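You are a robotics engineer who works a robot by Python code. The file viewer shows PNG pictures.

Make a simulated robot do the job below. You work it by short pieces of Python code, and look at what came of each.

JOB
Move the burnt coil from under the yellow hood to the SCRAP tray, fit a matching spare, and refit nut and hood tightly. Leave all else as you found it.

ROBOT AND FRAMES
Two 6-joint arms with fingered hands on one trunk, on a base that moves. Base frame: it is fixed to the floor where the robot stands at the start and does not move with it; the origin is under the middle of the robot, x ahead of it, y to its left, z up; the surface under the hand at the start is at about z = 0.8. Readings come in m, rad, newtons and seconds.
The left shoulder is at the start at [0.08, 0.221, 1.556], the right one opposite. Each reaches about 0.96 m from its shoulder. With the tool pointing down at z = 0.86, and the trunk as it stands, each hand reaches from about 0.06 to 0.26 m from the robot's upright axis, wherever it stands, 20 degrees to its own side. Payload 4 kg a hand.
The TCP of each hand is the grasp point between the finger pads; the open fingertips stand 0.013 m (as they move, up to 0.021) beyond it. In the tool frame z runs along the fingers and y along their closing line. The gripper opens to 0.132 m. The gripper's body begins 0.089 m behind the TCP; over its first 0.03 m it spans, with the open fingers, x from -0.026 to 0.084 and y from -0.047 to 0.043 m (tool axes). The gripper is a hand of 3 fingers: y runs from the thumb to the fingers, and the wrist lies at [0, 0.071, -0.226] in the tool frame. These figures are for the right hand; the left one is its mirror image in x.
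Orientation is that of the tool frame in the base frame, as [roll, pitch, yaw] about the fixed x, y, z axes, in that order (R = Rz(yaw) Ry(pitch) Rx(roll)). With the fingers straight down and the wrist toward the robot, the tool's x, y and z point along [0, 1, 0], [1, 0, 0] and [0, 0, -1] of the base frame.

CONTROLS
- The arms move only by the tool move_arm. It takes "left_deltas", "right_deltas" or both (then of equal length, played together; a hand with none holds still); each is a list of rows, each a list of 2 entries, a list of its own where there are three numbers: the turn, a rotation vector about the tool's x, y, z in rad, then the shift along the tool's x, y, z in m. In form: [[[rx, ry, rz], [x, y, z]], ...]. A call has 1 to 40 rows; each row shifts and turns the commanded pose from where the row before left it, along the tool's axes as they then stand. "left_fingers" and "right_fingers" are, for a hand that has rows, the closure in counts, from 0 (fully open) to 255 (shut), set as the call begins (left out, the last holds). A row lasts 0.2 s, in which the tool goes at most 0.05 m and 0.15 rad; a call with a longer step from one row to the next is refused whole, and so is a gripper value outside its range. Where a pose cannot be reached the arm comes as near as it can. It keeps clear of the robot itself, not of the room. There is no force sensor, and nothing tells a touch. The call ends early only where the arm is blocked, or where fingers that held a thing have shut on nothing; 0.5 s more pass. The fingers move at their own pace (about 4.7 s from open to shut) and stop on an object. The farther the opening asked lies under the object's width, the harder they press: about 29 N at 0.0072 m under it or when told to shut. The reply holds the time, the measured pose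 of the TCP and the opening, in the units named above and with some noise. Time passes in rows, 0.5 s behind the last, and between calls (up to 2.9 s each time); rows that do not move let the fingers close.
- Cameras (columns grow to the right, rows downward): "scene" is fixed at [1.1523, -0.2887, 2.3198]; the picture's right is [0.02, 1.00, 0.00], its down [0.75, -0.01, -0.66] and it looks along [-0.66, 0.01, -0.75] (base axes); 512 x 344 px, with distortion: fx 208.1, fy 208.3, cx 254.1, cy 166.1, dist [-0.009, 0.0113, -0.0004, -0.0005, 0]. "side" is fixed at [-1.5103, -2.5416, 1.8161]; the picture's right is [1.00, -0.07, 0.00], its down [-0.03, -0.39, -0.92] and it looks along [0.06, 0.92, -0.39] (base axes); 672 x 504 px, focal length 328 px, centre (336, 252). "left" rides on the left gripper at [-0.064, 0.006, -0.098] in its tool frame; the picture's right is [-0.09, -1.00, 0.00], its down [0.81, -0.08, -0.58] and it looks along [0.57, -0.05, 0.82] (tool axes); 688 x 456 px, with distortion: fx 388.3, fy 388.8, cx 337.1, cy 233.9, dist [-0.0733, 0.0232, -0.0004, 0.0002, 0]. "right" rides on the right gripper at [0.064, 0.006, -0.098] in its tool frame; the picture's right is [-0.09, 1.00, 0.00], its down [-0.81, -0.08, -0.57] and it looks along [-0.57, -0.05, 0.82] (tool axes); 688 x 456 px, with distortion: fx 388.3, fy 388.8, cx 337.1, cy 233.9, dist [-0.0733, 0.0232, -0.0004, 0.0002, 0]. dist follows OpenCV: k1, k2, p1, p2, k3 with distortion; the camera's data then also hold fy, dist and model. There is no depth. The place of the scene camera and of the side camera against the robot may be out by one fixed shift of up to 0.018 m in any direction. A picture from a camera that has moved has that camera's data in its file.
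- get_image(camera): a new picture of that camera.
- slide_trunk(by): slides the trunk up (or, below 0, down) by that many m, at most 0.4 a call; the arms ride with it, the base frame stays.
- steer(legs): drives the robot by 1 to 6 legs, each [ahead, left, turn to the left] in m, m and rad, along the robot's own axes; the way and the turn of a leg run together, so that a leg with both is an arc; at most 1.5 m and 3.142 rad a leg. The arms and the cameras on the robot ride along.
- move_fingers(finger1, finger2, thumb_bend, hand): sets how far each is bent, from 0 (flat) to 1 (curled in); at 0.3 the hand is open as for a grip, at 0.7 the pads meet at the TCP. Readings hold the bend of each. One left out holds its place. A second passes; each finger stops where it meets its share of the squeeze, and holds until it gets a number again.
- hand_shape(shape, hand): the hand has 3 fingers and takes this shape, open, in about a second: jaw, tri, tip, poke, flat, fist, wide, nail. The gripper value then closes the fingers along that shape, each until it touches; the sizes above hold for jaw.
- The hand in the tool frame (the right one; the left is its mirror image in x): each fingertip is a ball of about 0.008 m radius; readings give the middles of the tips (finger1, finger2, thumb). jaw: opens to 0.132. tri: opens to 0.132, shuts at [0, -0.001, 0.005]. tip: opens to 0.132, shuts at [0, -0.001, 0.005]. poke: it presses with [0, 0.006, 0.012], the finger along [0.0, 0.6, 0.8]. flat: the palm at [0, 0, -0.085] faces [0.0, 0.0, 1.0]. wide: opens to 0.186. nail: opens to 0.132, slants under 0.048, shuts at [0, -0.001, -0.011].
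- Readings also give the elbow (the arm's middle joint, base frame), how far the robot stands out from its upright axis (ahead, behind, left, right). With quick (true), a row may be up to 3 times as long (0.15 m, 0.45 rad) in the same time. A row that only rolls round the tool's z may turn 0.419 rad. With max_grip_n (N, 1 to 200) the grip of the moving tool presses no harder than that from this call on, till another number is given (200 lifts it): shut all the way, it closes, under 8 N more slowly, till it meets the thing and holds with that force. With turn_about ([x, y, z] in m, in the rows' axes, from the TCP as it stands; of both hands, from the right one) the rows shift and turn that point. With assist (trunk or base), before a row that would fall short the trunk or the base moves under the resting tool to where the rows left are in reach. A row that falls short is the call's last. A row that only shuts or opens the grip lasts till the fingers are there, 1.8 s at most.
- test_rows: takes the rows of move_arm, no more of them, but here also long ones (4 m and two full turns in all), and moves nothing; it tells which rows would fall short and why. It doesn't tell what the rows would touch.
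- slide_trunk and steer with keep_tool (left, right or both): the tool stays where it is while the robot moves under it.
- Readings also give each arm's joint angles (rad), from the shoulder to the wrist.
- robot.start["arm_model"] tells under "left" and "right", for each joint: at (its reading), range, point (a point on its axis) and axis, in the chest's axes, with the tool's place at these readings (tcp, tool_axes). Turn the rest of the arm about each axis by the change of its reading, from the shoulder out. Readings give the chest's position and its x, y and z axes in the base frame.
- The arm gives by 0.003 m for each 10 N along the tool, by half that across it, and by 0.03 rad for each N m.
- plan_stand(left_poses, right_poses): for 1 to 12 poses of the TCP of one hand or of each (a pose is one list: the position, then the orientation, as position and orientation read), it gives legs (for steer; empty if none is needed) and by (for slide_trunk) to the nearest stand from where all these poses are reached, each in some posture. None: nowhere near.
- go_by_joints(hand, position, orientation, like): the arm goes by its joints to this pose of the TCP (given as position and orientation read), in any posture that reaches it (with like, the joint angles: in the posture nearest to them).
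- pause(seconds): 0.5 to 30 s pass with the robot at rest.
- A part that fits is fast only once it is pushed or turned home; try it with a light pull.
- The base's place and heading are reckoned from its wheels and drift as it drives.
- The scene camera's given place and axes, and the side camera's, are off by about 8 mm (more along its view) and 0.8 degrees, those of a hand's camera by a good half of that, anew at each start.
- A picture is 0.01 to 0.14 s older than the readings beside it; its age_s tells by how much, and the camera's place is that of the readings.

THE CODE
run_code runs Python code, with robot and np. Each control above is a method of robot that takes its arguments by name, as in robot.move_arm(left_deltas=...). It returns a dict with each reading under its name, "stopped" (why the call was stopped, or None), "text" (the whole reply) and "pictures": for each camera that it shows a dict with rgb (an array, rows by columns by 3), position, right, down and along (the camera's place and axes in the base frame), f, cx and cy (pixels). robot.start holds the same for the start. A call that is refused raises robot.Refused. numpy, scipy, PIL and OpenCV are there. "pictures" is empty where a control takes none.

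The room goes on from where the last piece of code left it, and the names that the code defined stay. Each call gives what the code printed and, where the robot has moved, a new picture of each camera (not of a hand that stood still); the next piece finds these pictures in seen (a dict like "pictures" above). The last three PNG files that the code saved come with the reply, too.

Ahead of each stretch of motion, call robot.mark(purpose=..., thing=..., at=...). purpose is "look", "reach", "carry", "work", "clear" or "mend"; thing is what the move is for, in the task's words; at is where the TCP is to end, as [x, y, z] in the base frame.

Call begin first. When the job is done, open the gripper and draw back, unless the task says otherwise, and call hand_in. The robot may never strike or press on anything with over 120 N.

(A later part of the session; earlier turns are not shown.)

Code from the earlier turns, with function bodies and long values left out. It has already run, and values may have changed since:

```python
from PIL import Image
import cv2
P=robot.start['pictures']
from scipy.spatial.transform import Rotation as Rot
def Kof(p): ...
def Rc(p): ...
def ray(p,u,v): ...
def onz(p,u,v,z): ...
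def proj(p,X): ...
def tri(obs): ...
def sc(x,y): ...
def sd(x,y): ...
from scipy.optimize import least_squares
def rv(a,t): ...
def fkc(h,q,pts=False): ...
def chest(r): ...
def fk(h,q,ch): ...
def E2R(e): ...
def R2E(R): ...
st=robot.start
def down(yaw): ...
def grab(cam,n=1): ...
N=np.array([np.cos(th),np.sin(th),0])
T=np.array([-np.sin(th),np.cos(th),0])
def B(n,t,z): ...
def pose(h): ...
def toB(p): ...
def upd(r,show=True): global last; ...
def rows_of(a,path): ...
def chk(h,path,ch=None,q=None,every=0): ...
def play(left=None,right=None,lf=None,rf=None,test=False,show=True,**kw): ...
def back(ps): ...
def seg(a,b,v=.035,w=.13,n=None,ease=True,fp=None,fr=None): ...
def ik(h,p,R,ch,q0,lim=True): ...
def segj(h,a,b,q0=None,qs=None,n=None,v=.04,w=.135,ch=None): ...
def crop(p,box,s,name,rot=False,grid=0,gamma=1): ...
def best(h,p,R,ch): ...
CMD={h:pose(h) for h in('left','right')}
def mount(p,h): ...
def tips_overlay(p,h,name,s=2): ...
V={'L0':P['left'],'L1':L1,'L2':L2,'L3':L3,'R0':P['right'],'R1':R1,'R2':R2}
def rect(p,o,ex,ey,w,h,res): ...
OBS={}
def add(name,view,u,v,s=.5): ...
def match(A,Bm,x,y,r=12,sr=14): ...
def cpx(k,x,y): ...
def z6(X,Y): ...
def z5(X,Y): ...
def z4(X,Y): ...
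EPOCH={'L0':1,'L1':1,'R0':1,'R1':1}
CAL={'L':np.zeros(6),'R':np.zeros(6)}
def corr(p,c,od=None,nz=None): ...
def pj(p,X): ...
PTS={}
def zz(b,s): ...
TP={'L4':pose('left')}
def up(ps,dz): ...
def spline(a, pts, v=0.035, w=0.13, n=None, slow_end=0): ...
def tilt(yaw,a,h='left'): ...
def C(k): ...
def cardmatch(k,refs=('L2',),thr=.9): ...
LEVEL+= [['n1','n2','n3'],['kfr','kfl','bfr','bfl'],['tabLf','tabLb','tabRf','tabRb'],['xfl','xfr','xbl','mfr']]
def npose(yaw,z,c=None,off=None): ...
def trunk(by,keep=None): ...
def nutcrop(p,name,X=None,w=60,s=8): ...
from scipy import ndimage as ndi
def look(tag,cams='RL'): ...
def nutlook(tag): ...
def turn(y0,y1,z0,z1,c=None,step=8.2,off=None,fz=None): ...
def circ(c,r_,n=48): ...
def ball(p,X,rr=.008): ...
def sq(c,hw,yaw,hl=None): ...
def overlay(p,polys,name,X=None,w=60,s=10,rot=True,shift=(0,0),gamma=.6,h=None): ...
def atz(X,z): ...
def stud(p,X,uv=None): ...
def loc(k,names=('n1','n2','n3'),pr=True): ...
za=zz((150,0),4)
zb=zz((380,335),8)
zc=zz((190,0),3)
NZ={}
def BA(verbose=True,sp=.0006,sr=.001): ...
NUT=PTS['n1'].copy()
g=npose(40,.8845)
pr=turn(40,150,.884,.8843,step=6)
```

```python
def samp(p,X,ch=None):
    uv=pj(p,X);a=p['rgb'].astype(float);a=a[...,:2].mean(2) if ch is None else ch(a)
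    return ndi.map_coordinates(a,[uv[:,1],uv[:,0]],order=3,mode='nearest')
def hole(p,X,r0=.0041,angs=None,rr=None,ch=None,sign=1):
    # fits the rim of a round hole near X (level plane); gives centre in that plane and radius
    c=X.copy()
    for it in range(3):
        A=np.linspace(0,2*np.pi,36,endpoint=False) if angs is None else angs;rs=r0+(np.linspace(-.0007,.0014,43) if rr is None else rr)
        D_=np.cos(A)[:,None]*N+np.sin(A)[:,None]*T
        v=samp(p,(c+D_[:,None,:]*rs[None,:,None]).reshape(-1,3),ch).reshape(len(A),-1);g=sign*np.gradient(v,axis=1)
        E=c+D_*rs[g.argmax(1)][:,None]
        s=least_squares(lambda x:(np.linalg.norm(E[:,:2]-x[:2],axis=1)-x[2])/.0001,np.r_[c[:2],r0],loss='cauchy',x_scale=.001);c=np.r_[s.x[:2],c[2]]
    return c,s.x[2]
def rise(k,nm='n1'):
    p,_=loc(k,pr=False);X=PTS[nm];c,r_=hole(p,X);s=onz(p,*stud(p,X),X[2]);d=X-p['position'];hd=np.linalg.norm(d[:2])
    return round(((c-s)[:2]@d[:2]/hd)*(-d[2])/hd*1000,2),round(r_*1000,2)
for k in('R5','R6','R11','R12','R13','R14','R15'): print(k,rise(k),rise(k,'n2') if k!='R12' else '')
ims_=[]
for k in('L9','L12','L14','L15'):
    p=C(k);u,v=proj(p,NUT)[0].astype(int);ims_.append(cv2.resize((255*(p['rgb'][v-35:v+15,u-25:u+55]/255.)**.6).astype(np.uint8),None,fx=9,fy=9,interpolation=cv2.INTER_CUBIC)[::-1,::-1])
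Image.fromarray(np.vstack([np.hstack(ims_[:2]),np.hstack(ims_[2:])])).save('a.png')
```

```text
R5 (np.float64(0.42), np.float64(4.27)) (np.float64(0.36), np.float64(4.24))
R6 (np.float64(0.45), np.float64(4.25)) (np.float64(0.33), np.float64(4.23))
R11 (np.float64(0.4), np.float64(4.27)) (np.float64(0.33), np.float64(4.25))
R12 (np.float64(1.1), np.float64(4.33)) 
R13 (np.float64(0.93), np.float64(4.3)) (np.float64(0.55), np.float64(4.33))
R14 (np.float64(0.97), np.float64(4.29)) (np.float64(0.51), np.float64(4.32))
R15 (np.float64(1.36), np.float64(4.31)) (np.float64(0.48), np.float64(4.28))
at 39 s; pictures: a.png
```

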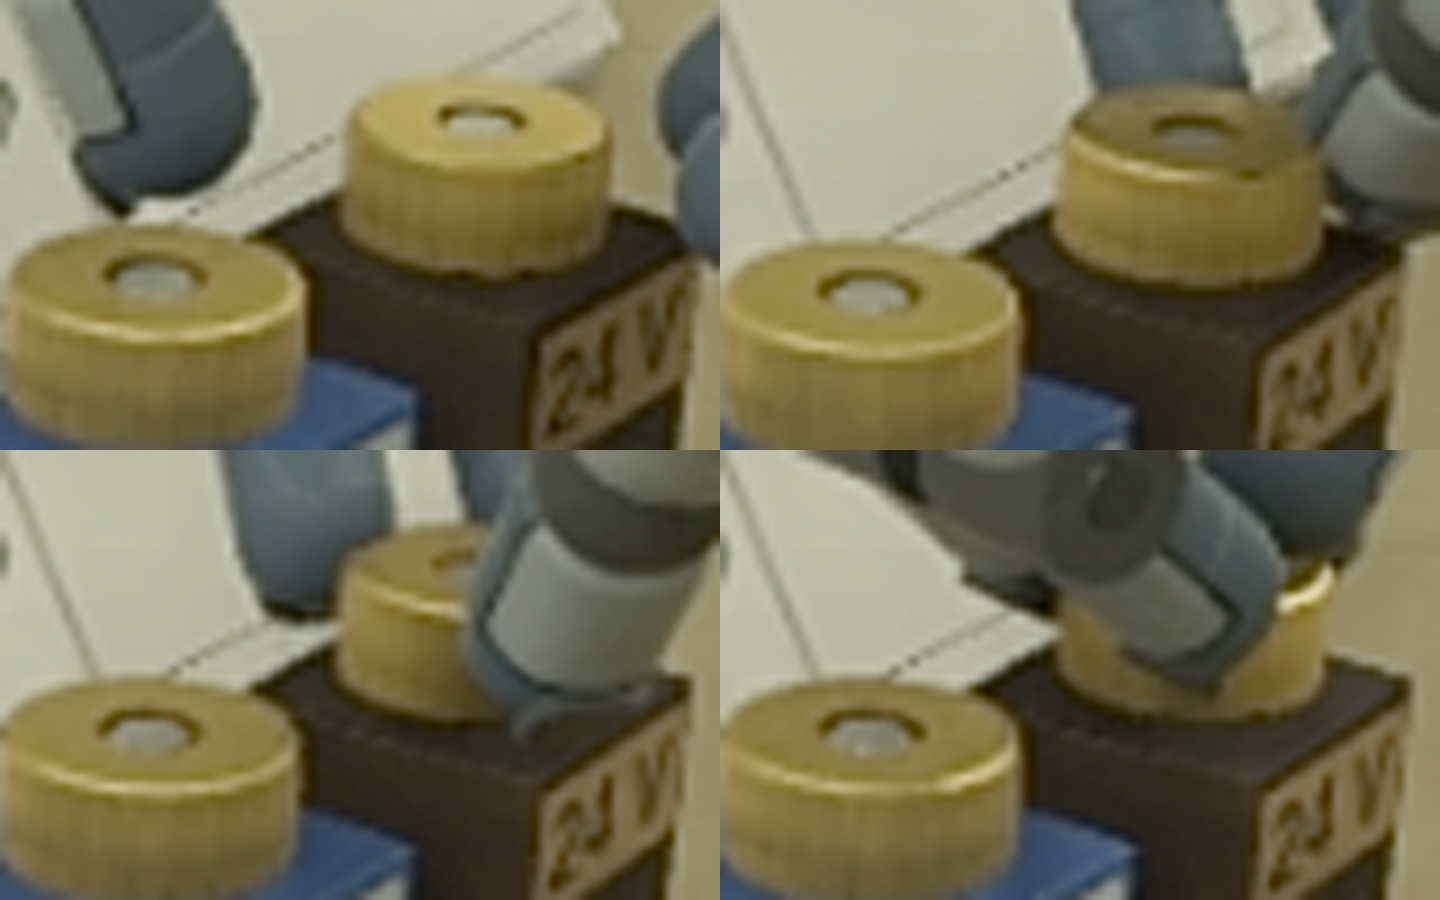

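```python
def backturn(y0,y1,z0,z1,lift=.006):
    pr=turn(y0,y1,z0,z1,step=8.3);n=len(pr)
    return [npose(y0,z0),npose(y0,z0+lift/2)]+[up(p,lift*min(1,(n-1-i)/3)) for i,p in enumerate(pr)]
pr=backturn(150,-70,.8843,.8833)
robot.mark(purpose="work",thing="nut",at=pr[-1][0].tolist())
r=play(None,pr,rf=197)
nutlook('16');loc('R16');print(rise('R16'))
```

```text
left B [0.6352 0.3347 0.9275] rpy [-179.9  -28.   -73.1] w 0.0732 bend [0.48, 0.48, 0.47] q [-0.155, -0.328, 0.0, 1.892, -0.199, -0.752, -2.18]
right B [0.7373 0.1599 0.8837] rpy [179.8   0.  -69.9] w 0.0312 bend [0.61, 0.61, 0.61] q [-0.314, 0.154, 0.0, 1.353, 0.237, -0.846, 2.766]
t 46.4 chest [0.2319, 0.1573, 1.5345] base [0.2274, 0.1577, -0.239]
right err mm [-0.3 -0.2  0.4] rot deg [-0.12  0.17  0.1 ]
[[0.0117, 0.0228, 0.0043], [-0.0116, 0.0232, 0.0049], [-0.0002, -0.0243, 0.0049]] [339.7654 204.1399]
R16 3 shift [-0.2  0.6  0.7] res 0.19 stud top in tool [0.6 1.8 7.7]
(np.float64(1.25), np.float64(4.32))
at 46 s; pictures: scene, right, side, a.png, b.png
```

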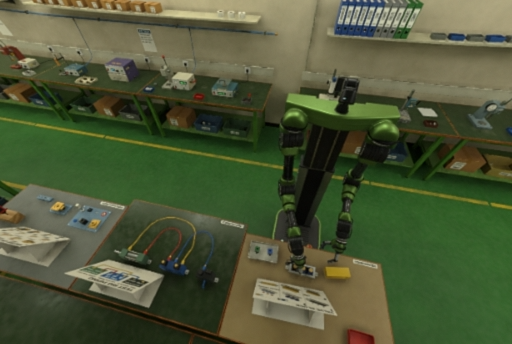

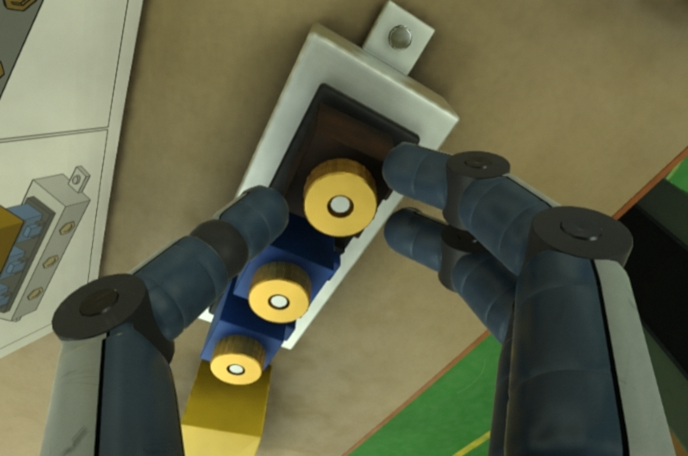

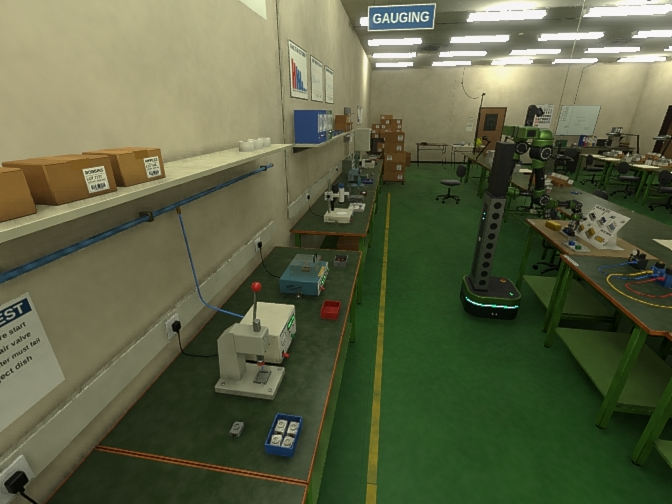

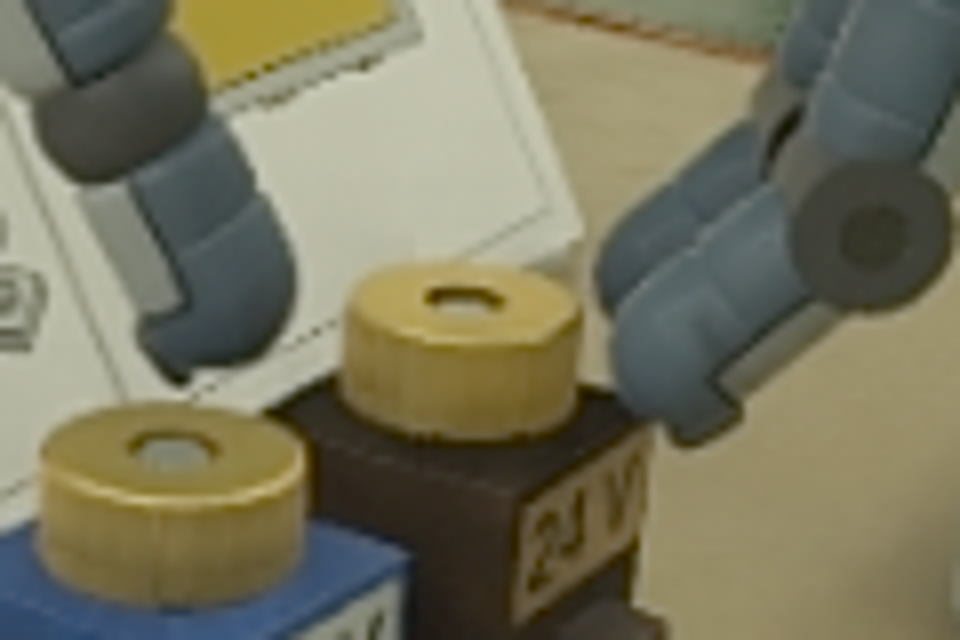

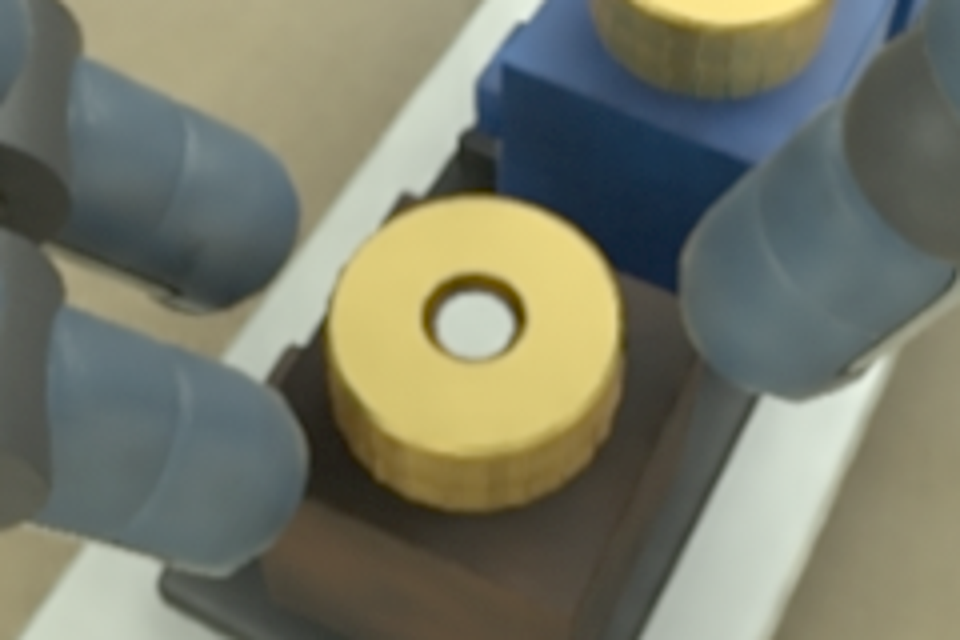

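```python
g=npose(-70,.8819)
r=play(None,[g]*3,rf=255,max_grip_n=12)
nutlook('17');loc('R17');print(rise('R17'))
```

```text
left B [0.635  0.3347 0.9275] rpy [-179.9  -28.   -73.1] w 0.0732 bend [0.48, 0.48, 0.47] q [-0.155, -0.328, 0.0, 1.89, -0.199, -0.752, -2.18]
right B [0.7364 0.1596 0.8812] rpy [179.9  -0.1 -69.8] w 0.0127 bend [0.66, 0.66, 0.66] q [-0.314, 0.154, 0.0, 1.351, 0.237, -0.841, 2.765]
t 47.5 chest [0.2317, 0.1572, 1.5345] base [0.2274, 0.1577, -0.239]
right err mm [-1.3 -0.6 -0.7] rot deg [-0.15  0.01  0.16]
[[0.0123, 0.0143, 0.0058], [-0.0123, 0.014, 0.0051], [0.0, -0.0173, 0.0042]] [337.5969 205.3121]
R17 3 shift [-0.1 -0.8  0.9] res 0.03 stud top in tool [-0.4  0.2  5.5]
(np.float64(1.24), np.float64(4.31))
at 47 s; pictures: scene, right, side, a.png, b.png
```

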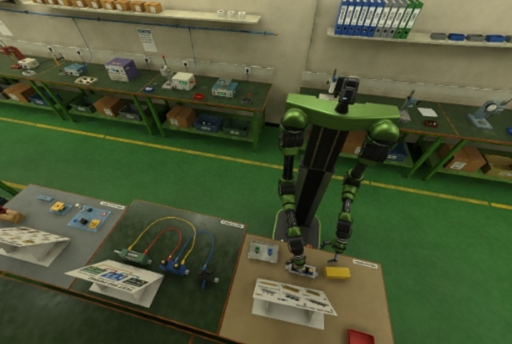

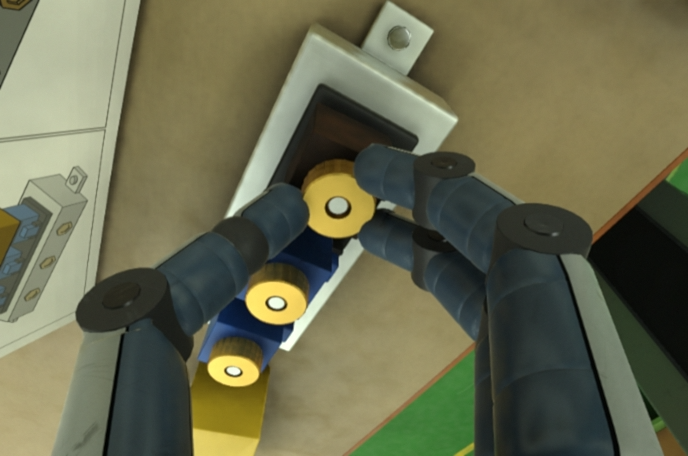

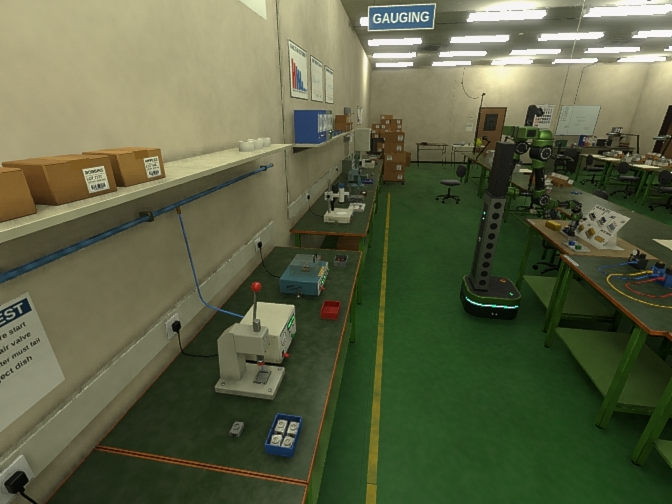

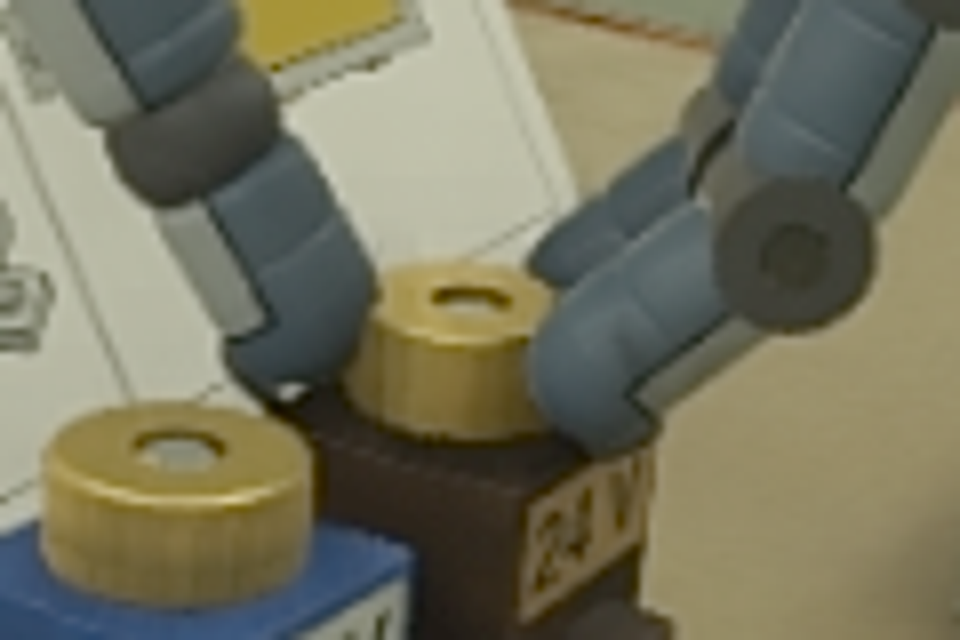

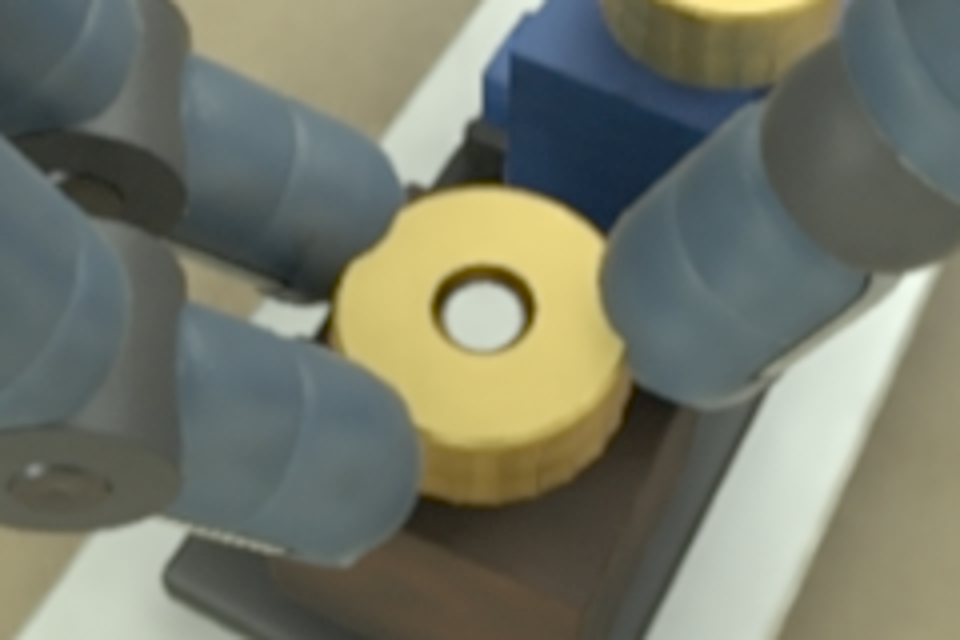

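```python
MT={}
for c in'LR':
    ms=[(k,TP[k][1].T@(V[k]['position']-TP[k][0]),TP[k][1].T@Rc(V[k])) for k in TP if k[0]==c]
    for k,a_,b_ in ms: print(k,(a_*1000).round(1),np.degrees(Rot.from_matrix(ms[0][2].T@b_).as_rotvec()).round(2))
p=r['pictures'].get('right') if r['pictures'] else None
print(r['pictures'].keys())
for h in('left','right'):
    p=P[h];R=E2R(st[h+'_orientation']);print(h,R.T@(p['position']-st[h+'_position'])*1000,R.T@Rc(p))
print(seen['right']['position'],V['R17']['position'],robot.get_image(camera='right')['pictures']['right']['position'])
```

```text
L4 [-64.8   5.2 -99. ] [ 0.  0. -0.]
L5 [-63.6   5.9 -96.8] [ 0.2   0.06 -0.01]
L6 [-63.8   6.1 -96.7] [ 0.23  0.03 -0.06]
L7 [-63.8   6.2 -97.4] [0.08 0.   0.1 ]
L8 [-64.    4.9 -98.3] [ 0.12 -0.15 -0.02]
L9 [-63.5   5.6 -98.3] [ 0.24 -0.05  0.09]
L10 [-63.5   5.5 -98.3] [ 0.24 -0.05  0.09]
L11 [-63.5   5.7 -98.3] [ 0.23 -0.01  0.18]
L12 [-65.3   5.5 -98.4] [0.21 0.01 0.14]
L13 [-65.1   5.  -98.2] [ 0.17 -0.07  0.07]
L14 [-65.    5.1 -98.3] [ 0.18 -0.07  0.07]
L15 [-65.1   5.1 -98.2] [ 0.15 -0.07  0.07]
L16 [-65.    5.1 -98.3] [ 0.18 -0.07  0.08]
L17 [-65.    5.1 -98.3] [ 0.18 -0.07  0.08]
R3 [ 64.2   7.5 -99. ] [ 0.  0. -0.]
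R4 [ 65.9   6.1 -98.4] [-0.01  0.01  0.04]
R5 [ 63.7   5.1 -98.3] [ 0.06  0.19 -0.04]
R6 [ 66.    5.5 -98.9] [-0.08  0.25 -0.12]
R11 [ 65.1   5.5 -98.2] [ 0.01  0.23 -0.11]
R12 [ 63.7   7.1 -98.3] [ 0.01  0.12 -0.15]
R13 [ 63.5   5.9 -99.2] [-0.09  0.13  0.03]
R14 [ 64.6   6.5 -98.1] [-0.08  0.25  0.11]
R15 [ 62.9   6.5 -97.3] [0.14 0.01 0.11]
R16 [ 64.6   6.2 -98.7] [-0.06  0.    0.24]
R17 [  63.4    4.9 -100. ] [-0.01  0.15  0.1 ]
dict_keys([])
left [-63.8943   6.3087 -99.1262] [[-0.0942  0.8137  0.5737]
 [-0.9955 -0.0772 -0.0541]
 [ 0.0003 -0.5761  0.8173]]
right [ 63.0048   5.8926 -98.7095] [[-0.092  -0.8151 -0.572 ]
 [ 0.9958 -0.0756 -0.0525]
 [-0.0005 -0.5745  0.8185]]
[ 0.7704 -0.0843  0.9813] [ 0.7704 -0.0843  0.9813] [ 0.7704 -0.0843  0.9813]
at 47 s; pictures: none, as the robot has not moved
```

```python
Ms=[(TP[k][1].T@(V[k]['position']-TP[k][0]),TP[k][1].T@Rc(V[k])) for k in TP if k[0]=='R']
F=np.diag([-1.,1,1])
Ms+=[(F@TP[k][1].T@(V[k]['position']-TP[k][0]),F@TP[k][1].T@Rc(V[k])@F) for k in('L4','L5','L6','L7','L8','L9','L12')]
mp=np.mean([m[0] for m in Ms],0);mR=Rot.from_matrix([m[1] for m in Ms]).mean().as_matrix()
MT={'R':(mp,mR),'L':(F@mp,F@mR@F)};print(mp,mR)
def camtool(q,c):
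    # tool pose from a corrected camera pose
    R=Rc(q)@Rot.from_rotvec(CAL[c][3:]).as_matrix().T;pos=q['position']-R@CAL[c][:3]
    tR=R@MT[c][1].T;return pos-tR@MT[c][0],tR
def loc(k,names=('n1','n2','n3'),pr=True):
    p=C(k);ob=[(PTS[n],stud(p,PTS[n])) for n in names];ob=[(X,s) for X,s in ob if s is not None and np.linalg.norm(s-pj(p,X)[0])<9]
    def f(x): return np.concatenate([(pj(corr(p,np.zeros(6),nz=x),X)[0]-s)/.2 for X,s in ob]+[x/([.001]*3+[.0015]*3)])
    s=least_squares(f,np.zeros(6),x_scale=.001);q=corr(p,np.zeros(6),nz=s.x);tp,tR=camtool(q,k[0])
    if pr: print(k,len(ob),'cam shift',(toB(s.x[:3])*1000).round(1),'vs reading',(toB(tp-TP[k][0])*1000).round(1),'stud top in tool',(tR.T@(PTS['n1']-tp)*1000).round(1))
    return q,(tp,tR)
for k in('R5','R6','R11','R12','R13','R14','R15','R16','R17'): loc(k)
```

```text
[ 0.0642  0.0059 -0.0983] [[-0.0927 -0.8145 -0.5726]
 [ 0.9957 -0.0761 -0.053 ]
 [-0.0004 -0.5751  0.8181]]
R5 3 cam shift [-0.  -0.9 -0.3] vs reading [ 0.3 -0.2 -0.4] stud top in tool [-1.   2.1  6.1]
R6 3 cam shift [-0.3  0.7  0.3] vs reading [ 0.7 -0.6  1. ] stud top in tool [-0.4  2.8  4.5]
R11 3 cam shift [ 0.1 -0.1  1. ] vs reading [ 0.7 -0.7  0.8] stud top in tool [-0.5  2.7  4.1]
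R12 1 cam shift [-0.1  1.  -0.3] vs reading [ 0.5 -0.1 -0.3] stud top in tool [18.2 -3.   1.9]
R13 2 cam shift [-0.  -0.3 -1.2] vs reading [-0.5 -1.1 -0.3] stud top in tool [-2.8  2.2  7.5]
R14 2 cam shift [-0.6  0.5  0.1] vs reading [0.3 0.1 0. ] stud top in tool [0.4 1.5 8.9]
R15 3 cam shift [-0.3 -0.5  0.5] vs reading [ 0.8 -0.4 -0.6] stud top in tool [ 0.6  1.9 11. ]
R16 3 cam shift [-0.1  0.6  0.6] vs reading [-0.1  0.2  1.1] stud top in tool [0.3 1.7 8.1]
R17 3 cam shift [-0.1 -0.8  0.9] vs reading [0.1 0.4 2.6] stud top in tool [0.5 1.1 7.1]
at 47 s; pictures: none, as the robot has not moved
```

```python
OFF=np.array([0,.0016,0])
pr=turn(-70,100,.8814,.8814,step=6)
robot.mark(purpose="work",thing="nut",at=pr[-1][0].tolist())
r=play(None,pr)
nutlook('18');loc('R18');print(rise('R18'))
```

```text
left B [0.6354 0.3348 0.9274] rpy [180.  -28.  -73.1] w 0.0732 bend [0.48, 0.48, 0.47] q [-0.157, -0.33, 0.0, 1.894, -0.201, -0.75, -2.18]
right B [0.7328 0.1577 0.8843] rpy [-179.9   -0.1   99.8] w 0.0157 bend [0.66, 0.66, 0.66] q [-0.358, 0.651, 0.0, 0.578, -0.04, -1.925, -0.056]
t 53.9 chest [0.2334, 0.1558, 1.5348] base [0.2275, 0.1577, -0.239]
right err mm [-1.6 -0.7  2.9] rot deg [-0.01  0.16 -0.19]
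[[0.0121, 0.0147, 0.005], [-0.0119, 0.0148, 0.0048], [0.0, -0.0152, 0.0026]] [343.6783 206.3404]
R18 2 cam shift [-0.1  0.  -0.1] vs reading [ 0.4 -0.  -1. ] stud top in tool [0.2 3.  6.6]
(np.float64(2.02), np.float64(4.41))
at 54 s; pictures: scene, right, side, a.png, b.png
```

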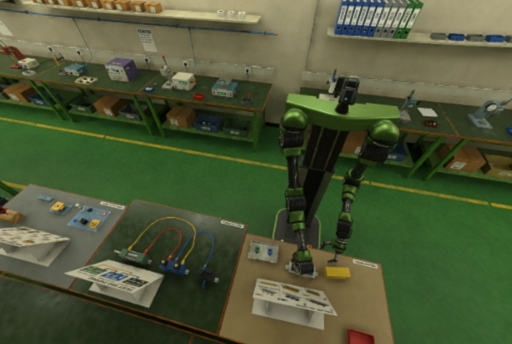

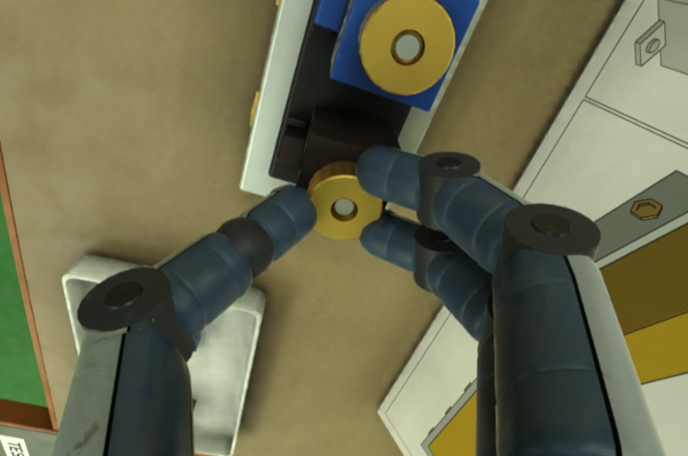

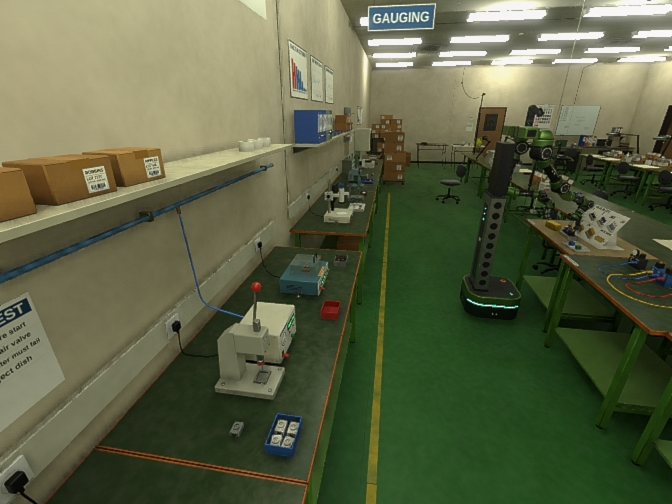

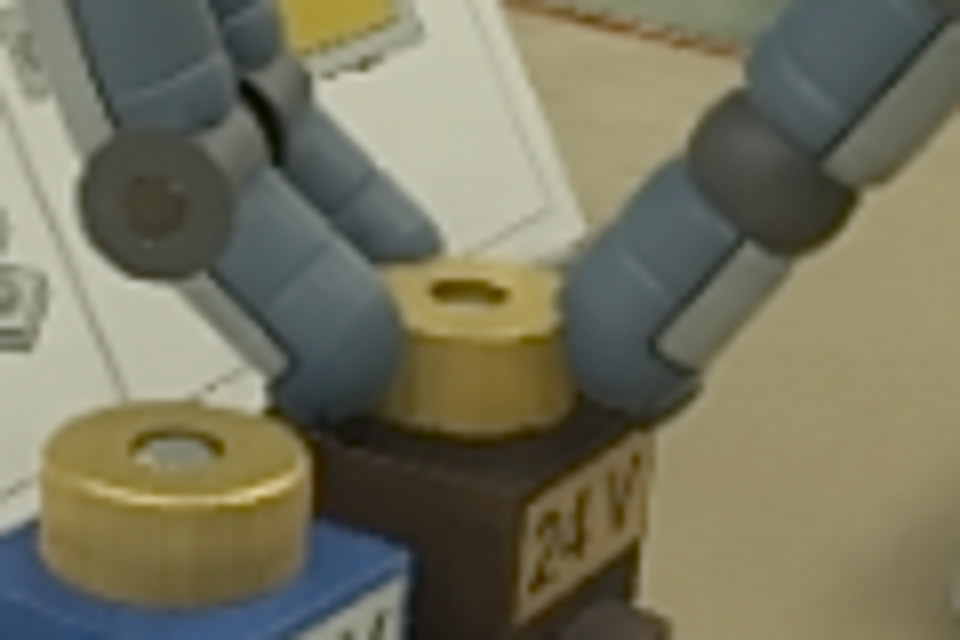

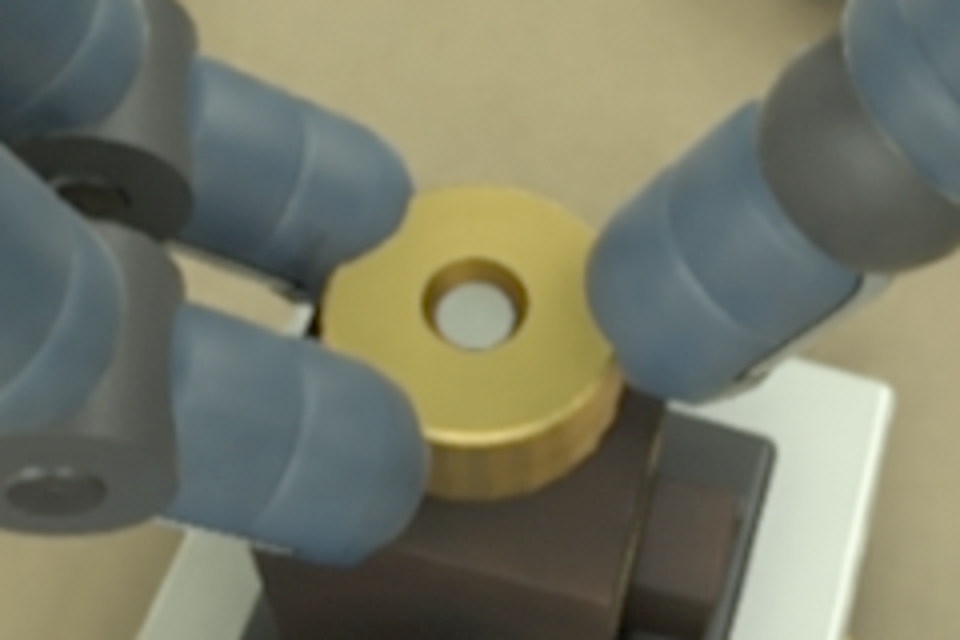

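```python
pr=turn(100,262,.8814,.8835,step=6);chk('right',pr)
r=play(None,pr)
nutlook('19');loc('R19');print(rise('R19'))
```

```text
right n 28 worst 0.0 qmin [-0.49  0.16  0.49 -0.7  -1.88 -2.76] qmax [-0.36  0.69  1.34 -0.07 -0.84 -0.1 ] end [-0.39  0.16  1.34 -0.24 -0.84 -2.76]
left B [0.6353 0.3351 0.9274] rpy [180.  -28.  -73.1] w 0.0732 bend [0.48, 0.48, 0.47] q [-0.155, -0.328, 0.0, 1.892, -0.199, -0.75, -2.18]
right B [0.7366 0.1599 0.8841] rpy [-179.9   -0.5  -97.8] w 0.0133 bend [0.67, 0.67, 0.65] q [-0.393, 0.15, 0.0, 1.358, -0.255, -0.843, -2.752]
t 59.9 chest [0.2325, 0.1575, 1.5358] base [0.2274, 0.1578, -0.239]
right err mm [-0.9  0.8  0.6] rot deg [-0.45 -0.14  0.2 ]
[[0.012, 0.013, 0.0052], [-0.0121, 0.0125, 0.0053], [0.0005, -0.0162, 0.0037]] [338.4053 205.1517]
R19 3 cam shift [-0.1 -0.4 -0. ] vs reading [ 0.5 -0.7  0.4] stud top in tool [0.1 1.3 7.8]
(np.float64(2.54), np.float64(4.38))
at 60 s; pictures: scene, right, side, a.png, b.png
```

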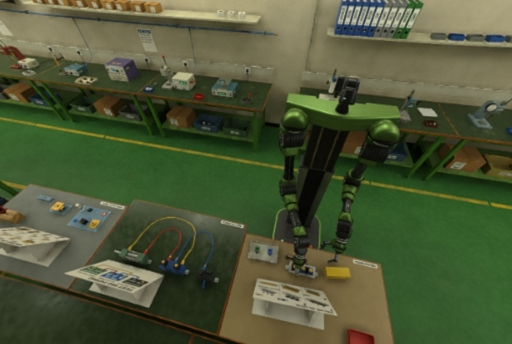

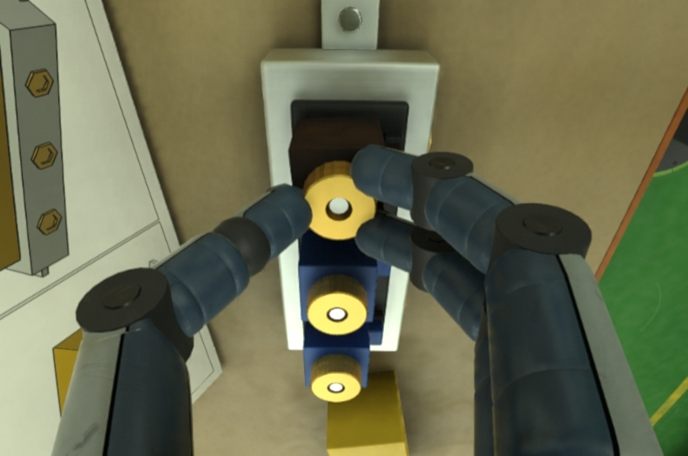

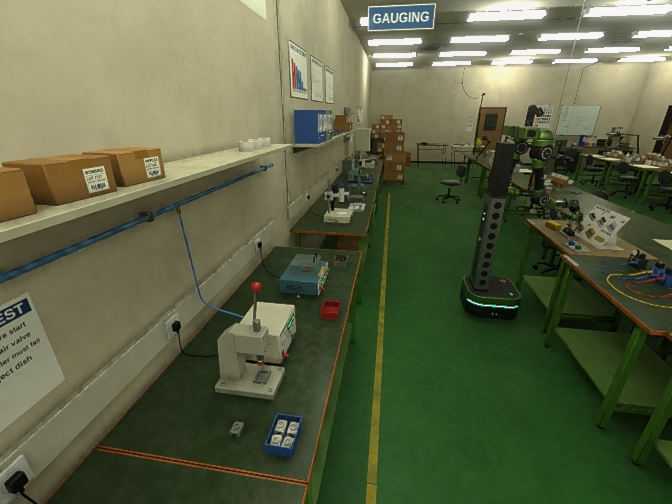

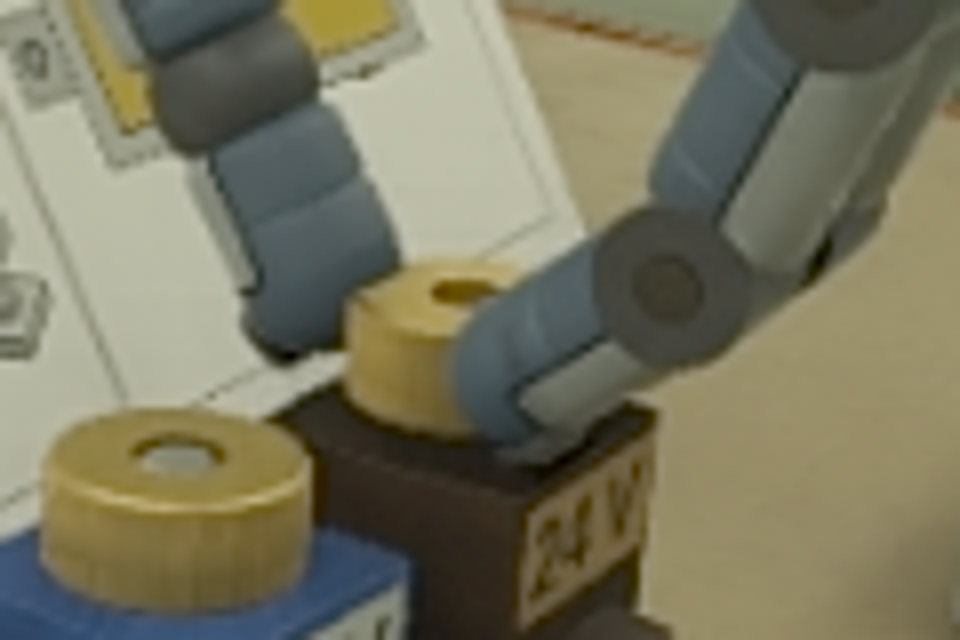

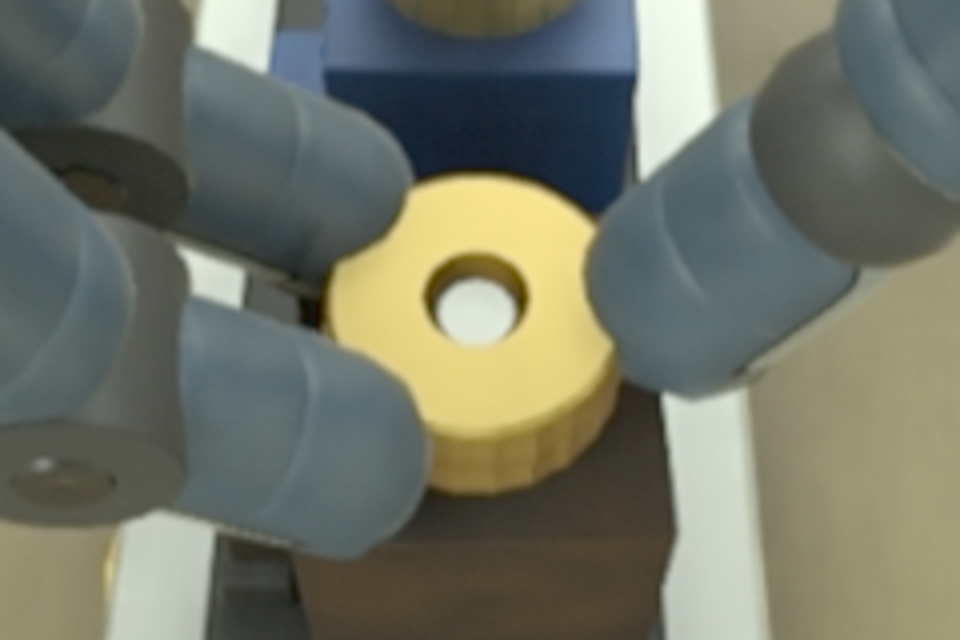

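```python
pr=[npose(262,z) for z in(.885,.8865)]
robot.mark(purpose="work",thing="nut",at=pr[-1][0].tolist())
r=play(None,pr)
nutlook('20');loc('R20',('n2','n3'));print(rise('R20'))
```

```text
left B [0.6361 0.3351 0.9272] rpy [180.  -28.  -73.1] w 0.0732 bend [0.48, 0.48, 0.47] q [-0.157, -0.33, 0.0, 1.894, -0.201, -0.752, -2.18]
right B [0.7363 0.1595 0.8848] rpy [-180.    -0.4  -97.7] w 0.0134 bend [0.67, 0.67, 0.66] q [-0.393, 0.145, 0.0, 1.367, -0.248, -0.848, -2.759]
t 60.8 chest [0.2338, 0.1552, 1.5358] base [0.2275, 0.1577, -0.239]
right err mm [-1.2  0.3 -1.7] rot deg [-0.4  -0.08  0.31]
[[0.012, 0.013, 0.0052], [-0.0121, 0.0125, 0.0053], [0.0002, -0.0172, 0.0038]] [336.8012 204.2394]
R20 2 cam shift [ 0.5 -0.2 -0.1] vs reading [ 0.3 -0.2  0.3] stud top in tool [0.1 0.7 8.4]
(np.float64(2.54), np.float64(4.35))
at 61 s; pictures: scene, side, a.png, b.png
```

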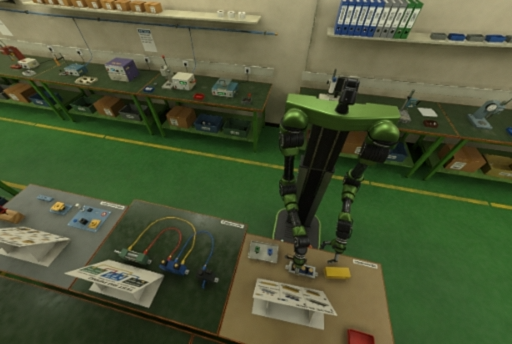

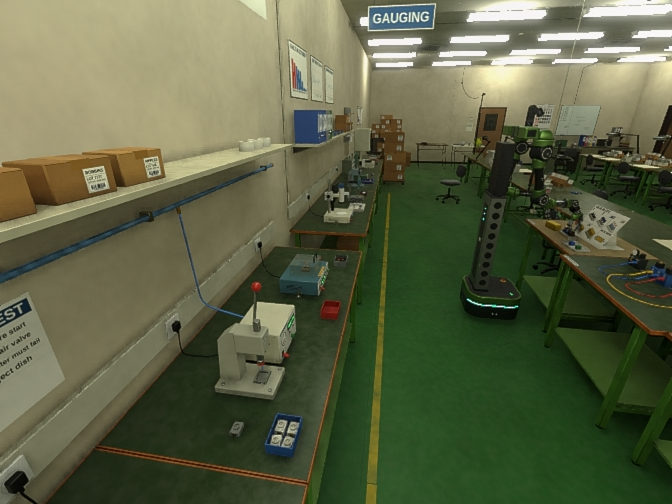

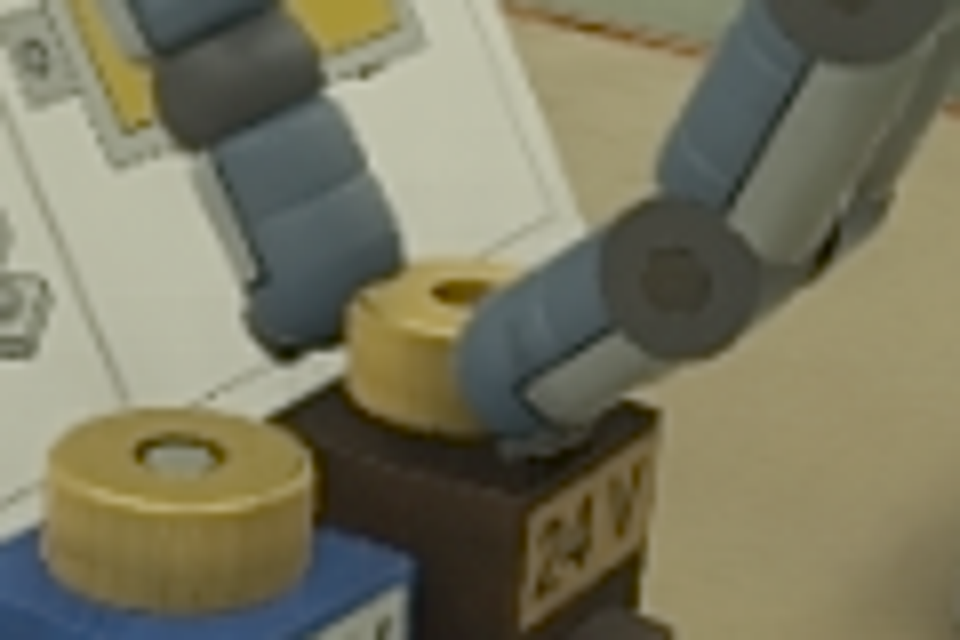

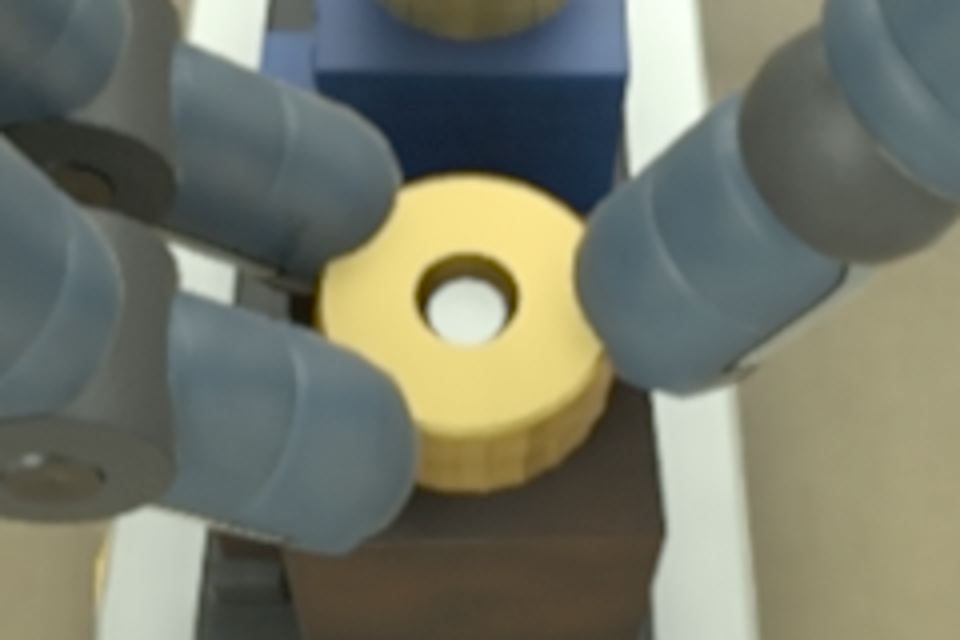

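```python
def backturn(y0,y1,z0,z1,lift=.008,step=16):
    zt=max(z0,z1)+lift;n=int(np.ceil(abs(y1-y0)/step))+1;wt=np.ones(n);wt[0]=wt[-1]=.5;s=np.cumsum(wt)/wt.sum();o=np.zeros(3)
    return [npose(y0,z0),npose(y0,z0+.001),npose(y0,zt,off=o)]+[npose(y0+(y1-y0)*x,zt,off=o) for x in s]+[npose(y1,(zt+2*z1)/3),npose(y1,z1)]
def rows_of(a,path):
    out=[]
    for b in path:
        out.append([np.round(Rot.from_matrix(a[1].T@b[1]).as_rotvec(),7).tolist(),np.round(a[1].T@(b[0]-a[0]),7).tolist()]);a=b
    return out
pr=backturn(262,-70,.8855,.882)
robot.mark(purpose="work",thing="nut",at=pr[-1][0].tolist())
r=play(None,pr,rf=197)
nutlook('21');loc('R21',('n2','n3'));print(rise('R21'))
```

```text
left B [0.636  0.3349 0.9285] rpy [-179.9  -28.   -73.1] w 0.0732 bend [0.48, 0.48, 0.47] q [-0.155, -0.328, 0.0, 1.892, -0.199, -0.752, -2.18]
right B [0.7365 0.1603 0.8824] rpy [-179.9   -0.1  -69.8] w 0.0286 bend [0.61, 0.61, 0.62] q [-0.312, 0.15, 0.0, 1.354, 0.243, -0.838, 2.756]
t 66.7 chest [0.2323, 0.1575, 1.5358] base [0.2274, 0.1577, -0.239]
right err mm [-0.7  0.5  0.4] rot deg [ 0.04 -0.16  0.16]
[[0.0122, 0.0234, 0.0055], [-0.012, 0.0233, 0.0045], [0.0003, -0.0245, 0.0039]] [338.0411 207.7585]
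R21 2 cam shift [ 0.3 -0.3  0.3] vs reading [ 0.4 -0.7  0.9] stud top in tool [-0.   1.1  6.6]
(np.float64(2.55), np.float64(4.36))
at 67 s; pictures: scene, right, side, a.png, b.png
```

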